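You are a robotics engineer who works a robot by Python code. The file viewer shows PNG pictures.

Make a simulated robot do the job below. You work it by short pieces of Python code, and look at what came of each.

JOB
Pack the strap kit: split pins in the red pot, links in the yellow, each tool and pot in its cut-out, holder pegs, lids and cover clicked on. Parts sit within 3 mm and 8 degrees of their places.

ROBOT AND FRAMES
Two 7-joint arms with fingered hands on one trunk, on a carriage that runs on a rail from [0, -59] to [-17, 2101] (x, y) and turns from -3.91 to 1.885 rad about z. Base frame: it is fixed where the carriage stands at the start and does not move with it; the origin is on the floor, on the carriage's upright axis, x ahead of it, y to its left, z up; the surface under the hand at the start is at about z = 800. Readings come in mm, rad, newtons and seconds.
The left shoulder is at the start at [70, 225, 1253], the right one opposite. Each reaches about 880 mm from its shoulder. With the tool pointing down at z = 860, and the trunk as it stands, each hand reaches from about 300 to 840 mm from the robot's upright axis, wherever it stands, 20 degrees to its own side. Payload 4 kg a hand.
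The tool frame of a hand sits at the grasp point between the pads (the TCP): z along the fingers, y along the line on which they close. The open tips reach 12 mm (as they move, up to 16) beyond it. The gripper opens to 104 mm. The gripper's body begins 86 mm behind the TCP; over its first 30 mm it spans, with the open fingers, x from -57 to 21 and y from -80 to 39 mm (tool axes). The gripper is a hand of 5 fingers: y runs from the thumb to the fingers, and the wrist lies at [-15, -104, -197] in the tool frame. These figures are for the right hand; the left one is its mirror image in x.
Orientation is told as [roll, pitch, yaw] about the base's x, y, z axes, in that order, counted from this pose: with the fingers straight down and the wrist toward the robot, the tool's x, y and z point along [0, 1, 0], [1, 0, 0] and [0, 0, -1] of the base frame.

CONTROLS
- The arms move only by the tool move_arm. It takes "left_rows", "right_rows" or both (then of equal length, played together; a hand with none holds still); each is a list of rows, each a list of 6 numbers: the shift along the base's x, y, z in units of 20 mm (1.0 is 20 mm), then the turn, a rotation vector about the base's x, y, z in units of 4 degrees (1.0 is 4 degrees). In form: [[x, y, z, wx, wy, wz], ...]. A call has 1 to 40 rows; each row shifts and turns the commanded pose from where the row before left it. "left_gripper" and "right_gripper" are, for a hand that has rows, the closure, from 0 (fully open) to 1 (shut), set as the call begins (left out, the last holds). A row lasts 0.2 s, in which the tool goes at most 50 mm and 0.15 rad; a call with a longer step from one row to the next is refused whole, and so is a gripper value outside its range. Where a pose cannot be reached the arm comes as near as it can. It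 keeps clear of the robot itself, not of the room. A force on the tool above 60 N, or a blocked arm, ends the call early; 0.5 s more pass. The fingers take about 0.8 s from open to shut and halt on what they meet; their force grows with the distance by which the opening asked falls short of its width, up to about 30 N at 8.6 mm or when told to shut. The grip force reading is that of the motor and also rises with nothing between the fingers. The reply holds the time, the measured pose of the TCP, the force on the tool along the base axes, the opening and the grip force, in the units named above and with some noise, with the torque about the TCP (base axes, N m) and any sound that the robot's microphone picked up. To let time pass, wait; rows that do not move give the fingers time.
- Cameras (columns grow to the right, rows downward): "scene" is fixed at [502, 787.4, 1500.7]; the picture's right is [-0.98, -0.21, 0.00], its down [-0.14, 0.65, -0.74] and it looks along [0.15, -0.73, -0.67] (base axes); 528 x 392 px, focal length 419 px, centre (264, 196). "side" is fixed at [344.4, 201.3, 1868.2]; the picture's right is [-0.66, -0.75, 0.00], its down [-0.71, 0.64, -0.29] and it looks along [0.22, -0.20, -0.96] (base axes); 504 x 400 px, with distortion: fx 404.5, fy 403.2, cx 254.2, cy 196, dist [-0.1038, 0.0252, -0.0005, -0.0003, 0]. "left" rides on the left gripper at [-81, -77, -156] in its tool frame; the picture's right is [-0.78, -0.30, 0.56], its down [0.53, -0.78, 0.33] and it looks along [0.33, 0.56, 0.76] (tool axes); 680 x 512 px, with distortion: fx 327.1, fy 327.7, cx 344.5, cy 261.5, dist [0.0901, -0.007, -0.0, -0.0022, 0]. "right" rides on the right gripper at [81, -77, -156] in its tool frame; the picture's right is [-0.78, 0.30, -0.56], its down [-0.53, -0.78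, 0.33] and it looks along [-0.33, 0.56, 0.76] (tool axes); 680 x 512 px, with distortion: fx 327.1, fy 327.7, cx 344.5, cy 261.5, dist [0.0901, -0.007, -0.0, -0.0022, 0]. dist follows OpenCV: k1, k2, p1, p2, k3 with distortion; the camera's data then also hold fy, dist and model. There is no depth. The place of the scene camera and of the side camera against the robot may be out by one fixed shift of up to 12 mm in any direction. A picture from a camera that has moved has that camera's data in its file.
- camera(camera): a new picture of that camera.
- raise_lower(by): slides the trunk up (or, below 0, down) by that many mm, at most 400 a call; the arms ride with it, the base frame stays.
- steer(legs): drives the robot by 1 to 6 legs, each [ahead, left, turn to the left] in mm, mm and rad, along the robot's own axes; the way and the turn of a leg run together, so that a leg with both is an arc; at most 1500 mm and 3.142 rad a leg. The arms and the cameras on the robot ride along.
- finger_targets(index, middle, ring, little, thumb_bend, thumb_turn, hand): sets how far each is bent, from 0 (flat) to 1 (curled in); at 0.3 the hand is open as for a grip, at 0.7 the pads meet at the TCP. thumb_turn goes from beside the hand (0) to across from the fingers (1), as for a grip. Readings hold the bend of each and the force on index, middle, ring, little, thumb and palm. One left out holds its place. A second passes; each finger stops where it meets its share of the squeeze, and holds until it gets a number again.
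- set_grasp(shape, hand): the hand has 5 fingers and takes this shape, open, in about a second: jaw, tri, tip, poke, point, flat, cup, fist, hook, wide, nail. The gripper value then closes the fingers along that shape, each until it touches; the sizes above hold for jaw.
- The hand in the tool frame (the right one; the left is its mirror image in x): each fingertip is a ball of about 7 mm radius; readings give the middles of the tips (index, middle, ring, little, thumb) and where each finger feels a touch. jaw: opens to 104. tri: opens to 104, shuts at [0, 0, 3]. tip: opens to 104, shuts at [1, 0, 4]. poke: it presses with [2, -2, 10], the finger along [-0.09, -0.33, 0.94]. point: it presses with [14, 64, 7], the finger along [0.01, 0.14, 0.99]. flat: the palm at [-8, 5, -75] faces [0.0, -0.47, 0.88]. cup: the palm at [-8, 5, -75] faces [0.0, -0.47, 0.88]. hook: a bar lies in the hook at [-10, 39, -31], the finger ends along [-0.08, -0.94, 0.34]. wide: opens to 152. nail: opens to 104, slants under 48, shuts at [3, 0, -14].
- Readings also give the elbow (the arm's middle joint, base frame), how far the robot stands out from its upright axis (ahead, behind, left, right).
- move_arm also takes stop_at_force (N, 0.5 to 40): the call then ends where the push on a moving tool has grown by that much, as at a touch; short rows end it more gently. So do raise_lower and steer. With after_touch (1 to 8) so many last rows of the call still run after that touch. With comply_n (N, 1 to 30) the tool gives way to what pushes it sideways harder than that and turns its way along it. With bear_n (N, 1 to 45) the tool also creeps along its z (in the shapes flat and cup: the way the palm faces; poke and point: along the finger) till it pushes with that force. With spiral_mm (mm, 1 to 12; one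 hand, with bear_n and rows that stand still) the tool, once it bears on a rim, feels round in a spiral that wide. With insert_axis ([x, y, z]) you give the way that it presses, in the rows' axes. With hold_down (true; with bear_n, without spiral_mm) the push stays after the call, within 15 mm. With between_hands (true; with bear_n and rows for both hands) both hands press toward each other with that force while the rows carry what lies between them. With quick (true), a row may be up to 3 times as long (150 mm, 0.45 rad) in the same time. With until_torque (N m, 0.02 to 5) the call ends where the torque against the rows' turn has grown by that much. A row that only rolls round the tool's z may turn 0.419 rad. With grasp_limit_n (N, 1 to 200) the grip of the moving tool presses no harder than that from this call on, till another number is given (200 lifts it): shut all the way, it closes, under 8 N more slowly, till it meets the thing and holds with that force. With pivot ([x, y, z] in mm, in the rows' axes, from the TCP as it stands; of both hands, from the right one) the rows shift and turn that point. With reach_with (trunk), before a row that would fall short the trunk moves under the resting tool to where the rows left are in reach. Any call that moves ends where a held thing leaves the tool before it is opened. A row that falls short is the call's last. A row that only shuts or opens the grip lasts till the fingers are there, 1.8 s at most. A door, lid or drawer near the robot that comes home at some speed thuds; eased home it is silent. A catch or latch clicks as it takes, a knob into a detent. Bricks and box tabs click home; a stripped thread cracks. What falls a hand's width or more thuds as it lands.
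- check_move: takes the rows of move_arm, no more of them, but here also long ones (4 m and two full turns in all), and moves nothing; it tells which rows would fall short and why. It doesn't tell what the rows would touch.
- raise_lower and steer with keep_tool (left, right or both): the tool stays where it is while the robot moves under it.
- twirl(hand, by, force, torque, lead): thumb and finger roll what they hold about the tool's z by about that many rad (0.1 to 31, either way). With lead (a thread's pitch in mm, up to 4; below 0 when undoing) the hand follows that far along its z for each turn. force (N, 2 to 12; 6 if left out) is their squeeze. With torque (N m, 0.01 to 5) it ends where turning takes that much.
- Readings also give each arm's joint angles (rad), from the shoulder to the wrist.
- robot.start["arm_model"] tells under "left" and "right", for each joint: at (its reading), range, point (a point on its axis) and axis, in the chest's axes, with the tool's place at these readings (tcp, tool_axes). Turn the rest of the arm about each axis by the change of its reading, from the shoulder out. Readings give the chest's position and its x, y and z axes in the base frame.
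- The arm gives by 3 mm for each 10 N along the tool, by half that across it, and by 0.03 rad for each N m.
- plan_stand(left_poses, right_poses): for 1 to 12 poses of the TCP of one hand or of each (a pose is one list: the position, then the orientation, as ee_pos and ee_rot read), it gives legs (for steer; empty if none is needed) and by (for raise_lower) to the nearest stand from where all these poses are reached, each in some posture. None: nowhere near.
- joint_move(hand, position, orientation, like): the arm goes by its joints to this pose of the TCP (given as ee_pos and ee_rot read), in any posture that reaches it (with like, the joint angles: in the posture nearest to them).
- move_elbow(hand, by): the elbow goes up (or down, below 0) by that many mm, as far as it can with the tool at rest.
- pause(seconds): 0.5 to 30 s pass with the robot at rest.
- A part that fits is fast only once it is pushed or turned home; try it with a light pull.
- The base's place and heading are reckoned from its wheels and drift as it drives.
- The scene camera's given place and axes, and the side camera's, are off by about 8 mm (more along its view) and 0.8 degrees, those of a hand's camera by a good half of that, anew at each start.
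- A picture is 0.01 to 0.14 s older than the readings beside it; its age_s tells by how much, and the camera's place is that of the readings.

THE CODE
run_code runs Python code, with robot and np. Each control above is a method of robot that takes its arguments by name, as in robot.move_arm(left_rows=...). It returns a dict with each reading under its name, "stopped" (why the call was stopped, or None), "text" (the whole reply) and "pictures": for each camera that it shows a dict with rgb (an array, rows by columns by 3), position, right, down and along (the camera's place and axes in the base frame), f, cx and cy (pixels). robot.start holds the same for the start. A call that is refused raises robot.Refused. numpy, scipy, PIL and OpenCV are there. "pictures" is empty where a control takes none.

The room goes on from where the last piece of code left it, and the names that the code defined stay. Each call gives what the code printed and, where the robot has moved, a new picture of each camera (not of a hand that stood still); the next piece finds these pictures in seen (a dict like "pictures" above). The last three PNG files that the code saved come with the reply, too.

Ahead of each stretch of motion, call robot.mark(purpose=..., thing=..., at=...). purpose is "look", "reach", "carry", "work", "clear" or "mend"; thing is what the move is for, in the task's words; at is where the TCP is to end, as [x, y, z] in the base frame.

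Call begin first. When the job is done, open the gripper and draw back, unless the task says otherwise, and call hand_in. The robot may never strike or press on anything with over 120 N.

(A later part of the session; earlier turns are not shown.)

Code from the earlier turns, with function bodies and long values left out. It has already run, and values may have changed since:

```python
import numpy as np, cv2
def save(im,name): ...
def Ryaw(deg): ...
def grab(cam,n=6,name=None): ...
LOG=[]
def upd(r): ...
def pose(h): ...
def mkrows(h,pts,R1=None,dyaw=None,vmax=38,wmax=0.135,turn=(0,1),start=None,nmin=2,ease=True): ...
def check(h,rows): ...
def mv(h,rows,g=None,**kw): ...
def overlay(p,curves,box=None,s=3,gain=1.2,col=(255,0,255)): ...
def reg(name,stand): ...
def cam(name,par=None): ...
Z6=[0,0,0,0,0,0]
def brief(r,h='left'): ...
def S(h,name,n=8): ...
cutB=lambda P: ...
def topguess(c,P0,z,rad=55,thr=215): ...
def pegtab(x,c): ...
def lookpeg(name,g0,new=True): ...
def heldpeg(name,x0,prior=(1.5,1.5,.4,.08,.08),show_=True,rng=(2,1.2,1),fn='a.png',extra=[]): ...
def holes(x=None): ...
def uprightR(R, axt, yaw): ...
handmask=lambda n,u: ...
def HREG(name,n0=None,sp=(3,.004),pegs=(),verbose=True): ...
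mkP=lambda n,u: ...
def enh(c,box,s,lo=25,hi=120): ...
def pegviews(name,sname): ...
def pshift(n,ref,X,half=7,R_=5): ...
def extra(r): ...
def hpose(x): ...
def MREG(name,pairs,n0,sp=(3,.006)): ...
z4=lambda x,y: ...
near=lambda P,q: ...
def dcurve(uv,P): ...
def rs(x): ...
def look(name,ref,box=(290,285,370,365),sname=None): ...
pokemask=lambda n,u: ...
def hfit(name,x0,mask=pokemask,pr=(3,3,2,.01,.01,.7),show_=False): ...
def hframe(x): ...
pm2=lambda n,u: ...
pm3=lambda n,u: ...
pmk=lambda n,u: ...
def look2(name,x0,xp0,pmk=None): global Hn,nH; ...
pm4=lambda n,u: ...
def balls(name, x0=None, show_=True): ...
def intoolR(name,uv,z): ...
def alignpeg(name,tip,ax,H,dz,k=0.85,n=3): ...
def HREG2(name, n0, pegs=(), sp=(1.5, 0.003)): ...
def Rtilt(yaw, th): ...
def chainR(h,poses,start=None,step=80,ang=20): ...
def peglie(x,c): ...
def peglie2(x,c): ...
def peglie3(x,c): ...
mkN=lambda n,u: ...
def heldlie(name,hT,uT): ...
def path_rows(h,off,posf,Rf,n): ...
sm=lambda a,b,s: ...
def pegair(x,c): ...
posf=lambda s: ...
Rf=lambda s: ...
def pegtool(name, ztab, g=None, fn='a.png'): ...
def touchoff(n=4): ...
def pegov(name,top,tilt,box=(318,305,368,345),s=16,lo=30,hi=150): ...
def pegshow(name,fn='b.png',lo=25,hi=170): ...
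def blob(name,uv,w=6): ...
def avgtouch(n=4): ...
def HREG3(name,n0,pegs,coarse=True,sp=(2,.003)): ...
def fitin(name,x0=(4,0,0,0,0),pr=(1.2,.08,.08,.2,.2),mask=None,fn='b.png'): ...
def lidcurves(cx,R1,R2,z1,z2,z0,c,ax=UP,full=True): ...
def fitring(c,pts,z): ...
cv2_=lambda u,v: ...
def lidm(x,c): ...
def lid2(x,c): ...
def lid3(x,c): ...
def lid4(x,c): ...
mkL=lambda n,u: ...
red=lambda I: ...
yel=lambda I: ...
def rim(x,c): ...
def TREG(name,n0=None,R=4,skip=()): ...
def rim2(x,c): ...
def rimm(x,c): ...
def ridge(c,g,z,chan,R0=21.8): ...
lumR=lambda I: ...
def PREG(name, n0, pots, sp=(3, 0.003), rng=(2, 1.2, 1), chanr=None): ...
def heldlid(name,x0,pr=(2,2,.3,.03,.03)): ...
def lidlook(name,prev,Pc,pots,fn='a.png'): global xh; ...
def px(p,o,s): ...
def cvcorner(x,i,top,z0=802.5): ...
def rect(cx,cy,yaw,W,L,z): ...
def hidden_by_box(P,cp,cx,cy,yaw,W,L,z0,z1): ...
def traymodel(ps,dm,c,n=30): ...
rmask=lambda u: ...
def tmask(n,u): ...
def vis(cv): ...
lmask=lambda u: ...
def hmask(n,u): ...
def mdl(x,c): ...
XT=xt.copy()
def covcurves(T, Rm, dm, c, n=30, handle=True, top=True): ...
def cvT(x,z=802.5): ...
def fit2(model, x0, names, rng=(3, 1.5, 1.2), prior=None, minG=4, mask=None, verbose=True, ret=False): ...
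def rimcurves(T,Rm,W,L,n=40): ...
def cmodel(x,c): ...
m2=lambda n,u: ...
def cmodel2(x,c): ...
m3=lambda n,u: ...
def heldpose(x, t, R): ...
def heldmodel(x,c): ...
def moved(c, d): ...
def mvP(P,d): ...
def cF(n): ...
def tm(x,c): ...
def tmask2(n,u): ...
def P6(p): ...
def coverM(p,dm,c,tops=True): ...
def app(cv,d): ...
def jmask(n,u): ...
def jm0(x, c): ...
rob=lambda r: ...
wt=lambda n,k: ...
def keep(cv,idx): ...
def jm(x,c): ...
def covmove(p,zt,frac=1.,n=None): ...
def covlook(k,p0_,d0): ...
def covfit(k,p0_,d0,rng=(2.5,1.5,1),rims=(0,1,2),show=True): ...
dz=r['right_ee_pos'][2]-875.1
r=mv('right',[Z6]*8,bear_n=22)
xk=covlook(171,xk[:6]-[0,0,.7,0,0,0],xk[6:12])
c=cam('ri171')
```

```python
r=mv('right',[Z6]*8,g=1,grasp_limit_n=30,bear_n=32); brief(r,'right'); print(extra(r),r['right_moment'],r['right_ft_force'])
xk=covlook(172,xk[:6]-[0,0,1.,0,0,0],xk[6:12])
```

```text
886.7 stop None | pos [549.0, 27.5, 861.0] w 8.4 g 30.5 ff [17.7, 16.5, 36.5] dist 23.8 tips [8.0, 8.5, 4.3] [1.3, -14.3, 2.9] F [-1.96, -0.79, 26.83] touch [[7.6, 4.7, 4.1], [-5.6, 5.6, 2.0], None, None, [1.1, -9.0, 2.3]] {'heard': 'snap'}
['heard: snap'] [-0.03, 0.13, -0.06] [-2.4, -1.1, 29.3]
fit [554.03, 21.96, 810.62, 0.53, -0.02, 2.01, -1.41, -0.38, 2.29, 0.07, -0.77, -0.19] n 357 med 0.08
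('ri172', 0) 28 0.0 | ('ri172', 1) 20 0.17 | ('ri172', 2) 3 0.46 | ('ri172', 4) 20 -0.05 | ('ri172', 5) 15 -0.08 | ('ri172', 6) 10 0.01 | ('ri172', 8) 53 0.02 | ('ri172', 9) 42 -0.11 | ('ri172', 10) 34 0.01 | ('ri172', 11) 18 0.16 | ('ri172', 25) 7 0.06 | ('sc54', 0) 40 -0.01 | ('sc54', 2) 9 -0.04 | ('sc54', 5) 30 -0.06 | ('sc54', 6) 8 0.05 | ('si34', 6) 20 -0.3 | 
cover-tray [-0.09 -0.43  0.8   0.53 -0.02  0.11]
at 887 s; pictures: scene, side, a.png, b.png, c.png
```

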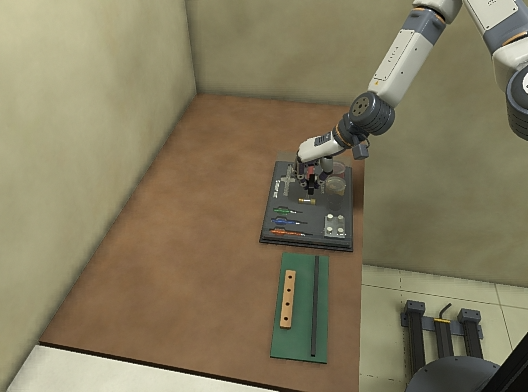

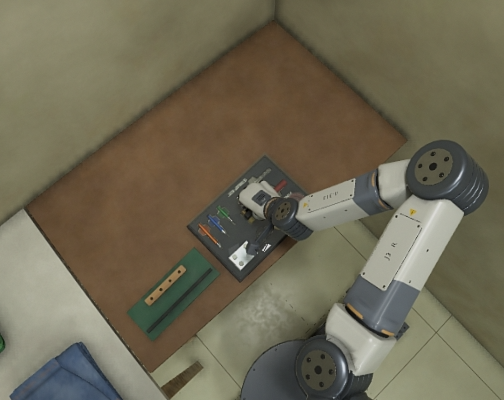

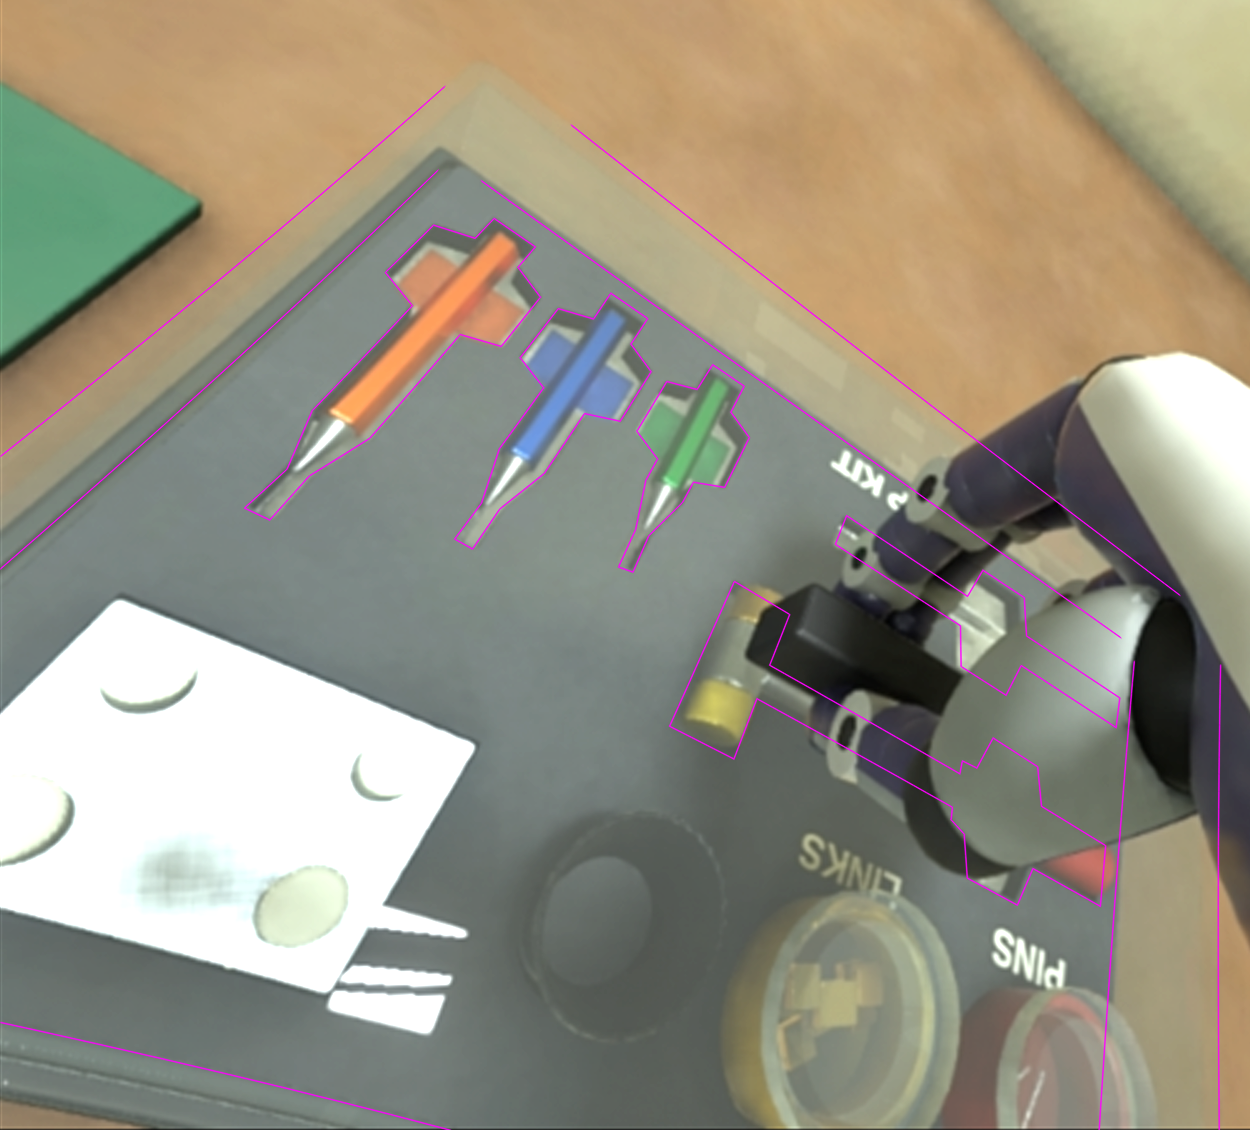

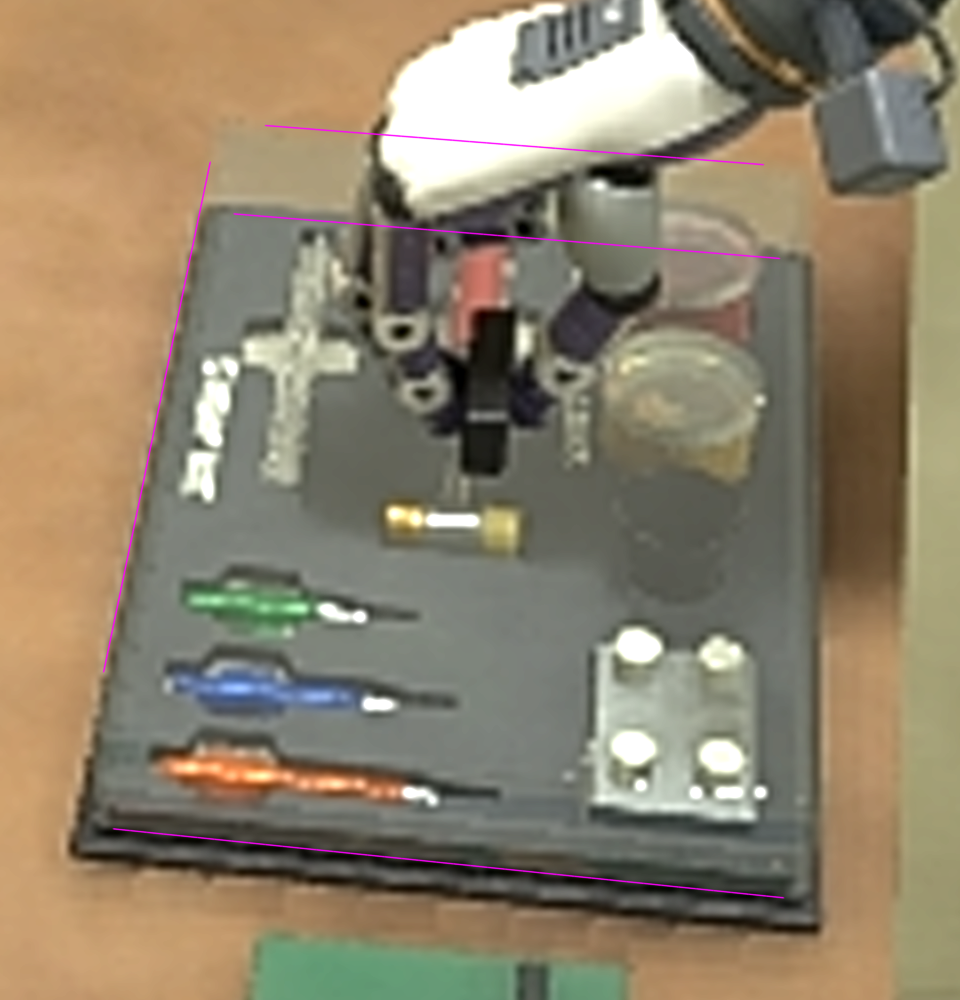

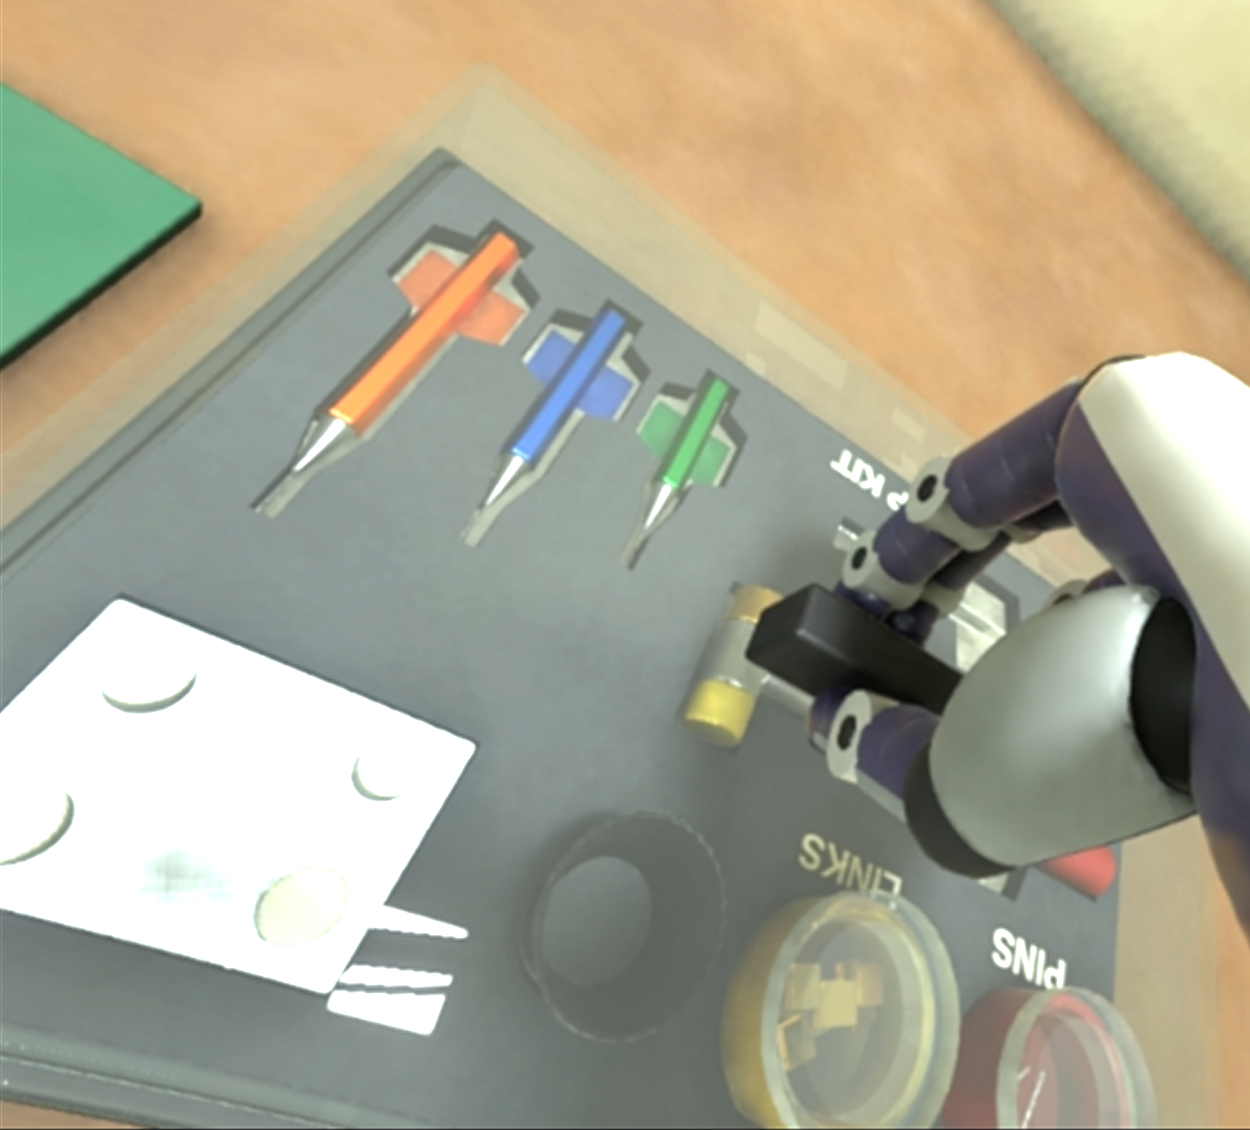

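```python
robot.mark(purpose='work',thing='cover (light pull to check)',at=[548,27,865])
r=mv('right',[[0,0,.2,0,0,0],[0,0,.17,0,0,0],[0,0,.13,0,0,0],Z6,Z6]); brief(r,'right'); print(extra(r))
for i in range(5):
    fz=r['right_mean force'][2]
    if fz<-3.4 or r['right_ee_pos'][2]>866.5: break
    st=float(np.clip((fz+4.2)*.3+.3,.8,3))
    r=mv('right',[[0,0,st/20,0,0,0],Z6,Z6]); brief(r,'right'); print(extra(r))
xk=covlook(173,xk[:6],xk[6:12])
```

```text
887.8 stop None | pos [547.5, 26.0, 862.6] w 7.6 g 30.0 ff [16.2, 14.6, 31.5] dist 23.8 tips [8.0, 8.5, 4.3] [1.3, -14.3, 2.9] F [-1.07, -0.19, 8.1] touch [[7.5, 3.7, 4.3], [-5.7, 5.0, 2.5], None, None, [1.1, -10.5, 2.5]] {}
[]
888.5 stop None | pos [547.4, 25.9, 862.9] w 7.4 g 29.9 ff [15.7, 14.1, 29.7] dist 23.8 tips [8.0, 8.5, 4.3] [1.3, -14.3, 2.9] F [-0.55, 0.16, 2.3] touch [[7.9, 3.8, 4.1], [-6.3, 5.1, 3.4], None, None, [0.9, -9.3, 2.1]] {}
[]
889.2 stop None | pos [548.2, 25.1, 862.8] w 7.2 g 30.2 ff [14.4, 12.8, 29.4] dist 23.8 tips [8.0, 8.5, 4.3] [1.3, -14.3, 2.9] F [-1.93, 0.29, -1.65] touch [[8.1, 3.3, 4.3], [-5.8, 4.5, 3.0], None, None, [0.8, -10.5, 1.8]] {}
[]
889.9 stop None | pos [548.2, 25.1, 862.8] w 7.2 g 29.7 ff [14.2, 12.7, 29.5] dist 23.8 tips [8.0, 8.5, 4.3] [1.3, -14.3, 2.9] F [-2.26, -0.13, -2.95] touch [[8.0, 4.0, 4.0], [-5.8, 4.1, 2.5], None, None, [1.0, -9.3, 2.2]] {}
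[]
890.6 stop None | pos [548.1, 25.0, 863.1] w 7.1 g 29.7 ff [14.3, 12.6, 28.4] dist 23.8 tips [8.0, 8.5, 4.3] [1.3, -14.3, 2.9] F [-2.03, 0.38, -5.35] touch [[8.2, 4.0, 3.9], [-6.2, 4.8, 2.9], None, None, [1.4, -10.0, 1.9]] {}
[]
fit [553.82, 22.15, 810.82, 0.53, -0.01, 1.92, -1.82, -0.56, 2.12, -0.06, -0.68, -0.18] n 365 med 0.08
('ri173', 0) 28 0.02 | ('ri173', 1) 21 0.19 | ('ri173', 2) 4 0.04 | ('ri173', 4) 20 -0.01 | ('ri173', 5) 15 -0.07 | ('ri173', 6) 11 0.06 | ('ri173', 8) 55 0.05 | ('ri173', 9) 45 -0.07 | ('ri173', 10) 37 -0.03 | ('ri173', 11) 20 0.03 | ('ri173', 12) 2 0.53 | ('ri173', 25) 1 0.07 | ('sc55', 0) 40 -0.02 | ('sc55', 2) 8 -0.05 | ('sc55', 5) 30 -0.03 | ('sc55', 6) 8 -0.01 | ('si35', 6) 20 -0.29 | 
cover-tray [-0.3  -0.23  0.99  0.53 -0.01  0.02]
at 891 s; pictures: scene, left, side, a.png, b.png, c.png
```

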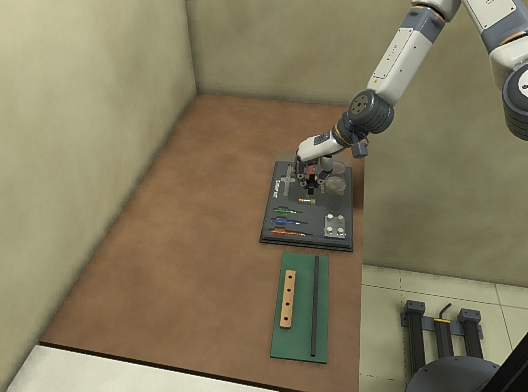

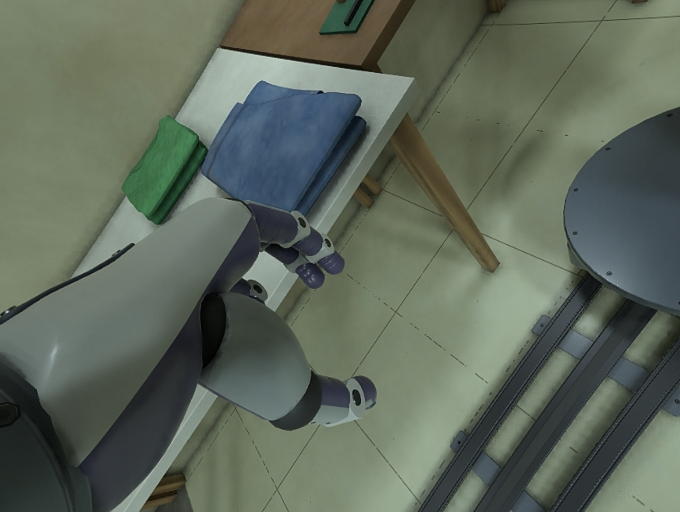

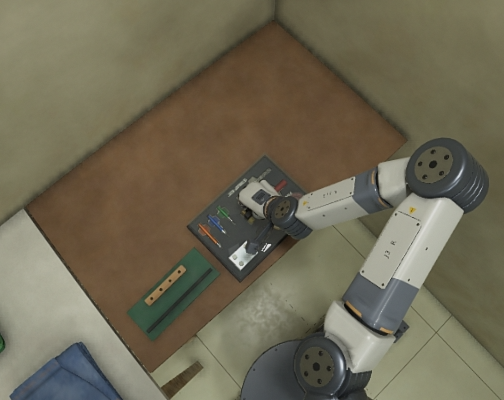

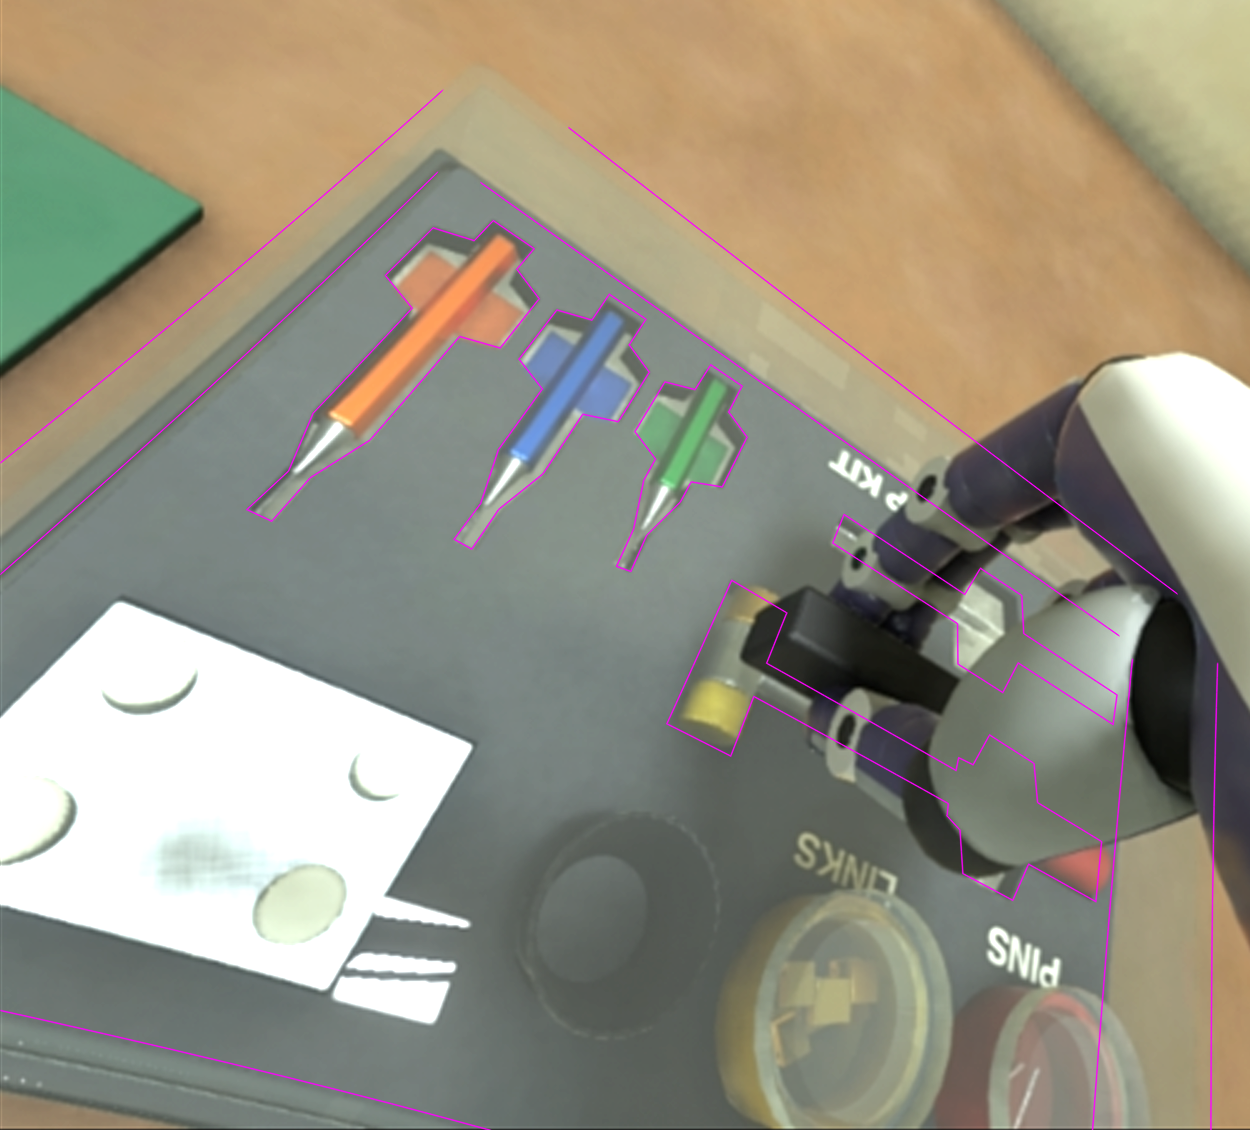

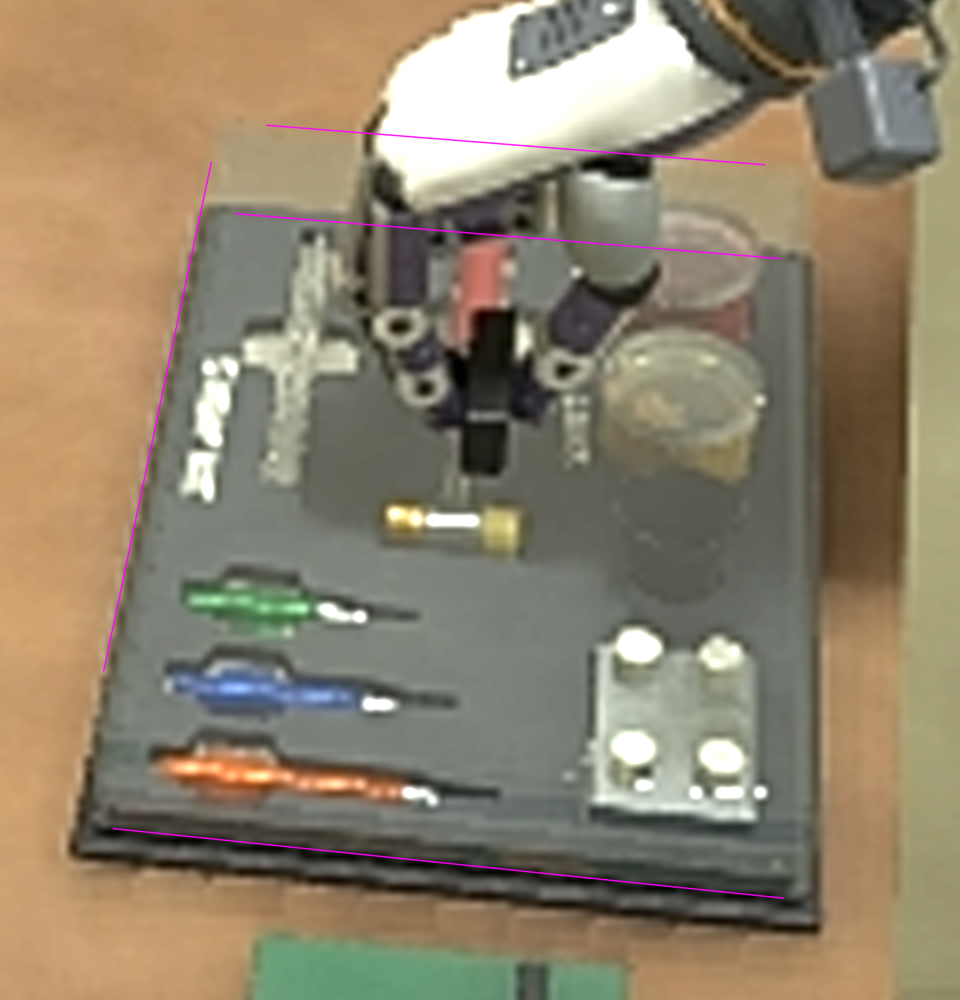

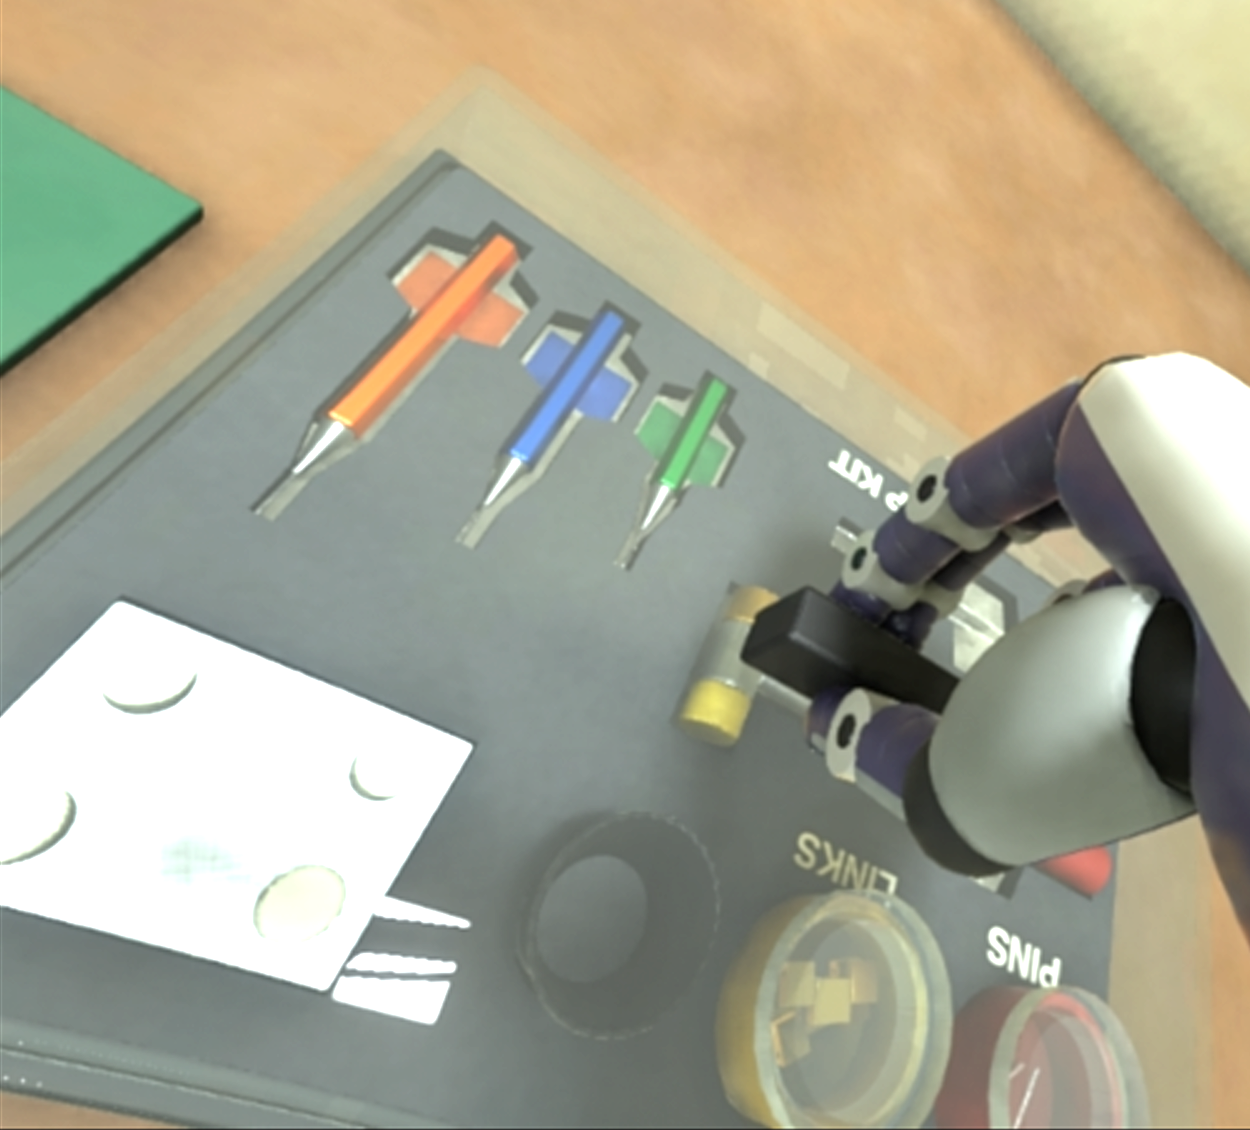

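```python
robot.mark(purpose='clear',thing='cover',at=[505,-45,1000])
r=mv('right',[[.02,0,-.11,0,0,0]]); brief(r,'right')
r=mv('right',[Z6,Z6,Z6],g=0.4); brief(r,'right'); print(extra(r))
if r['right_gripper_width']>35:
    p0,Rs=pose('right')
    rows=mkrows('right',[p0+[0,0,40],p0+[-10,-15,95],[505,-45,1000]],Ryaw(12),vmax=30,turn=(.3,1))
    tx=check('right',rows); print(len(rows),tx)
    if 'every row' in tx:
        r=mv('right',rows+[Z6],g=0); brief(r,'right'); print(extra(r),r['right_elbow'])
S('right','ri174',12); grab('scene',24,'sc56'); reg('sc56','s2'); grab('side',24,'si36'); reg('si36','s2')
save(overlay(cam('ri174'),[],box=(0,130,480,512),s=2.6,gain=1.4),'a.png')
save(overlay(cam('sc56'),[],box=(250,135,370,260),s=8,gain=1.5),'b.png')
save(overlay(cam('si36'),[],box=(180,145,320,290),s=7,gain=1.5),'c.png')
```

```text
891.1 stop None | pos [548.3, 25.0, 862.9] w 7.1 g 30.4 ff [13.7, 12.7, 29.8] dist 23.8 tips [8.0, 8.5, 4.3] [1.3, -14.3, 2.9] F [-4.0, 0.1, -3.0] touch [[7.9, 4.1, 4.5], [-5.8, 4.1, 3.2], None, None, [1.5, -10.3, 1.5]] {}
892.9 stop None | pos [549.4, 27.1, 862.2] w 61.2 g 0.0 ff [0.1, 0.1, 0.1] dist 78.6 tips [9.1, 38.9, 3.8] [-0.1, -39.2, 3.2] F [-1.0, -0.12, -0.05] touch None {}
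[]
8 right hand would fall short: row 6, 7, 8 (row 6: joint 2 at its end (1 is at the shoulder); short by 28.0 mm and 0.035 rad; another posture of the arm reaches the last pose; with reach_with the robot looks for a place from which the rows are in reach)
right fingertips at the last pose, as now bent (base frame): [[541.0, -29.0, 996.0], [543.0, -47.0, 996.0], [502.0, -72.0, 1055.0], [504.0, -83.0, 1062.0], [466.0, -54.0, 997.0]]
at 893 s; pictures: scene, right, side, a.png, b.png, c.png
```

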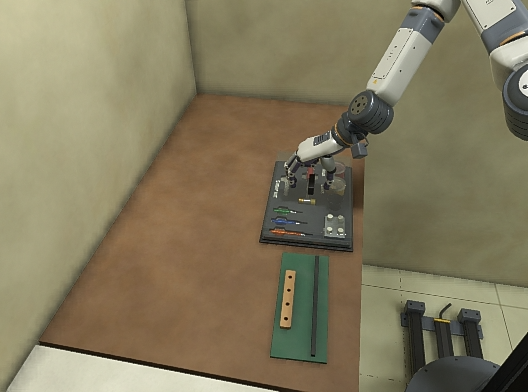

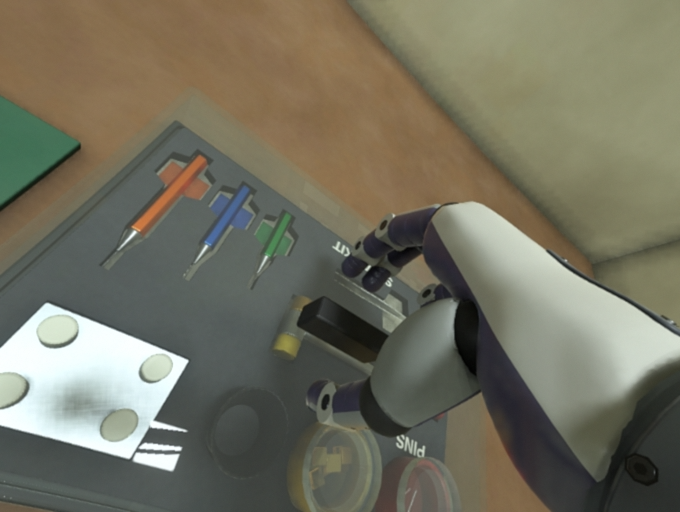

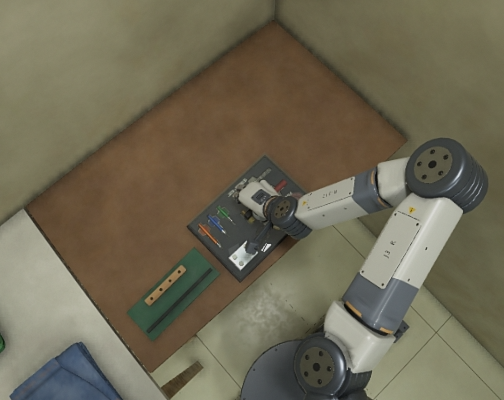

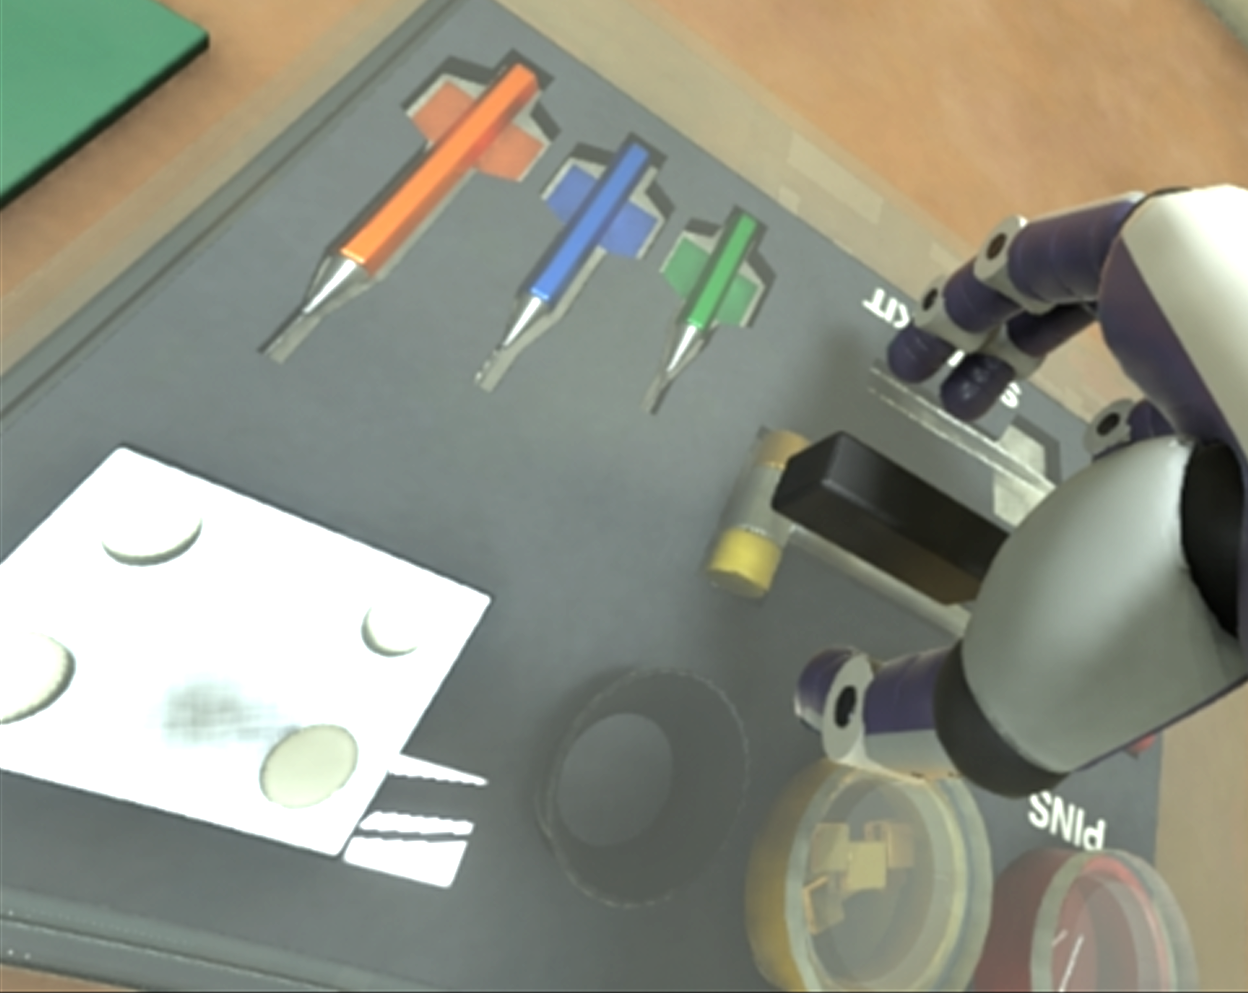

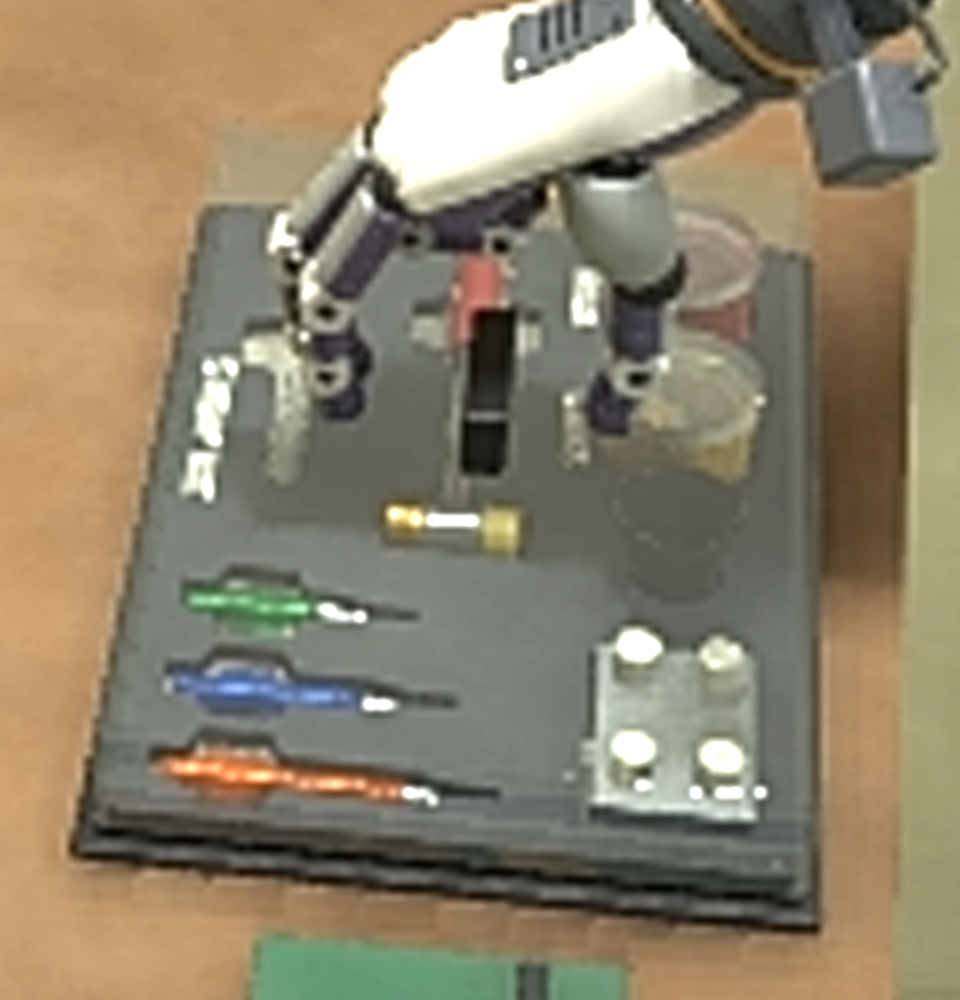

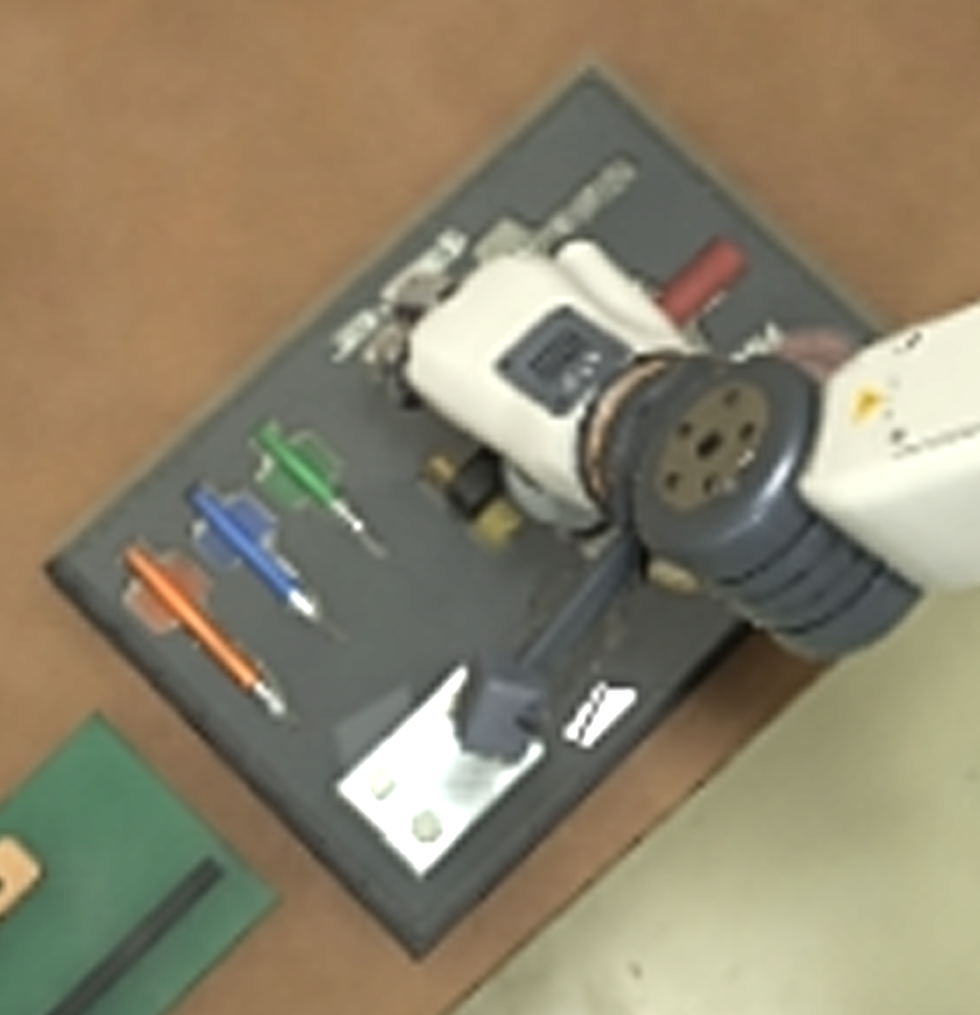

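```python
p0,Rs=pose('right'); done=False
for tgt in ([0,0,140],[20,-20,140],[50,-30,130]):
    rows=mkrows('right',[p0+[0,0,45],p0+tgt],None,vmax=30); tx=check('right',rows); print(tgt,len(rows),tx[:150])
    if 'every row' in tx:
        robot.mark(purpose='clear',thing='cover',at=[float(v) for v in p0+tgt])
        r=mv('right',rows+[Z6],g=0); done=True; break
if not done:
    robot.mark(purpose='clear',thing='cover',at=[float(v) for v in p0+[0,0,150]])
    r=upd(robot.raise_lower(by=150))
brief(r,'right'); print(extra(r))
S('right','ri175',12); grab('scene',24,'sc57'); reg('sc57','s2'); grab('side',24,'si37'); reg('si37','s2')
save(overlay(cam('ri175'),[],box=(0,190,440,512),s=2.9,gain=1.4),'a.png')
save(overlay(cam('sc57'),[],box=(250,135,370,260),s=8,gain=1.5),'b.png')
save(overlay(cam('sc57'),[],s=2.2,gain=1.2),'c.png')
```

```text
[0, 0, 140] 7 every row is in reach
right fingertips at the last pose, as now bent (base frame): [[588.0, 36.0, 1000.0], [587.0, 18.0, 1000.0], [540.0, 1.0, 1058.0]
895.1 stop None | pos [547.6, 27.3, 1004.3] w 103.4 g 0.2 ff [0.0, 0.0, 0.0] dist 118.9 tips [9.6, 59.0, 3.3] [-0.2, -59.5, 2.2] F [-0.9, -0.6, 0.1] touch None {}
[]
at 895 s; pictures: scene, right, side, a.png, b.png, c.png
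```

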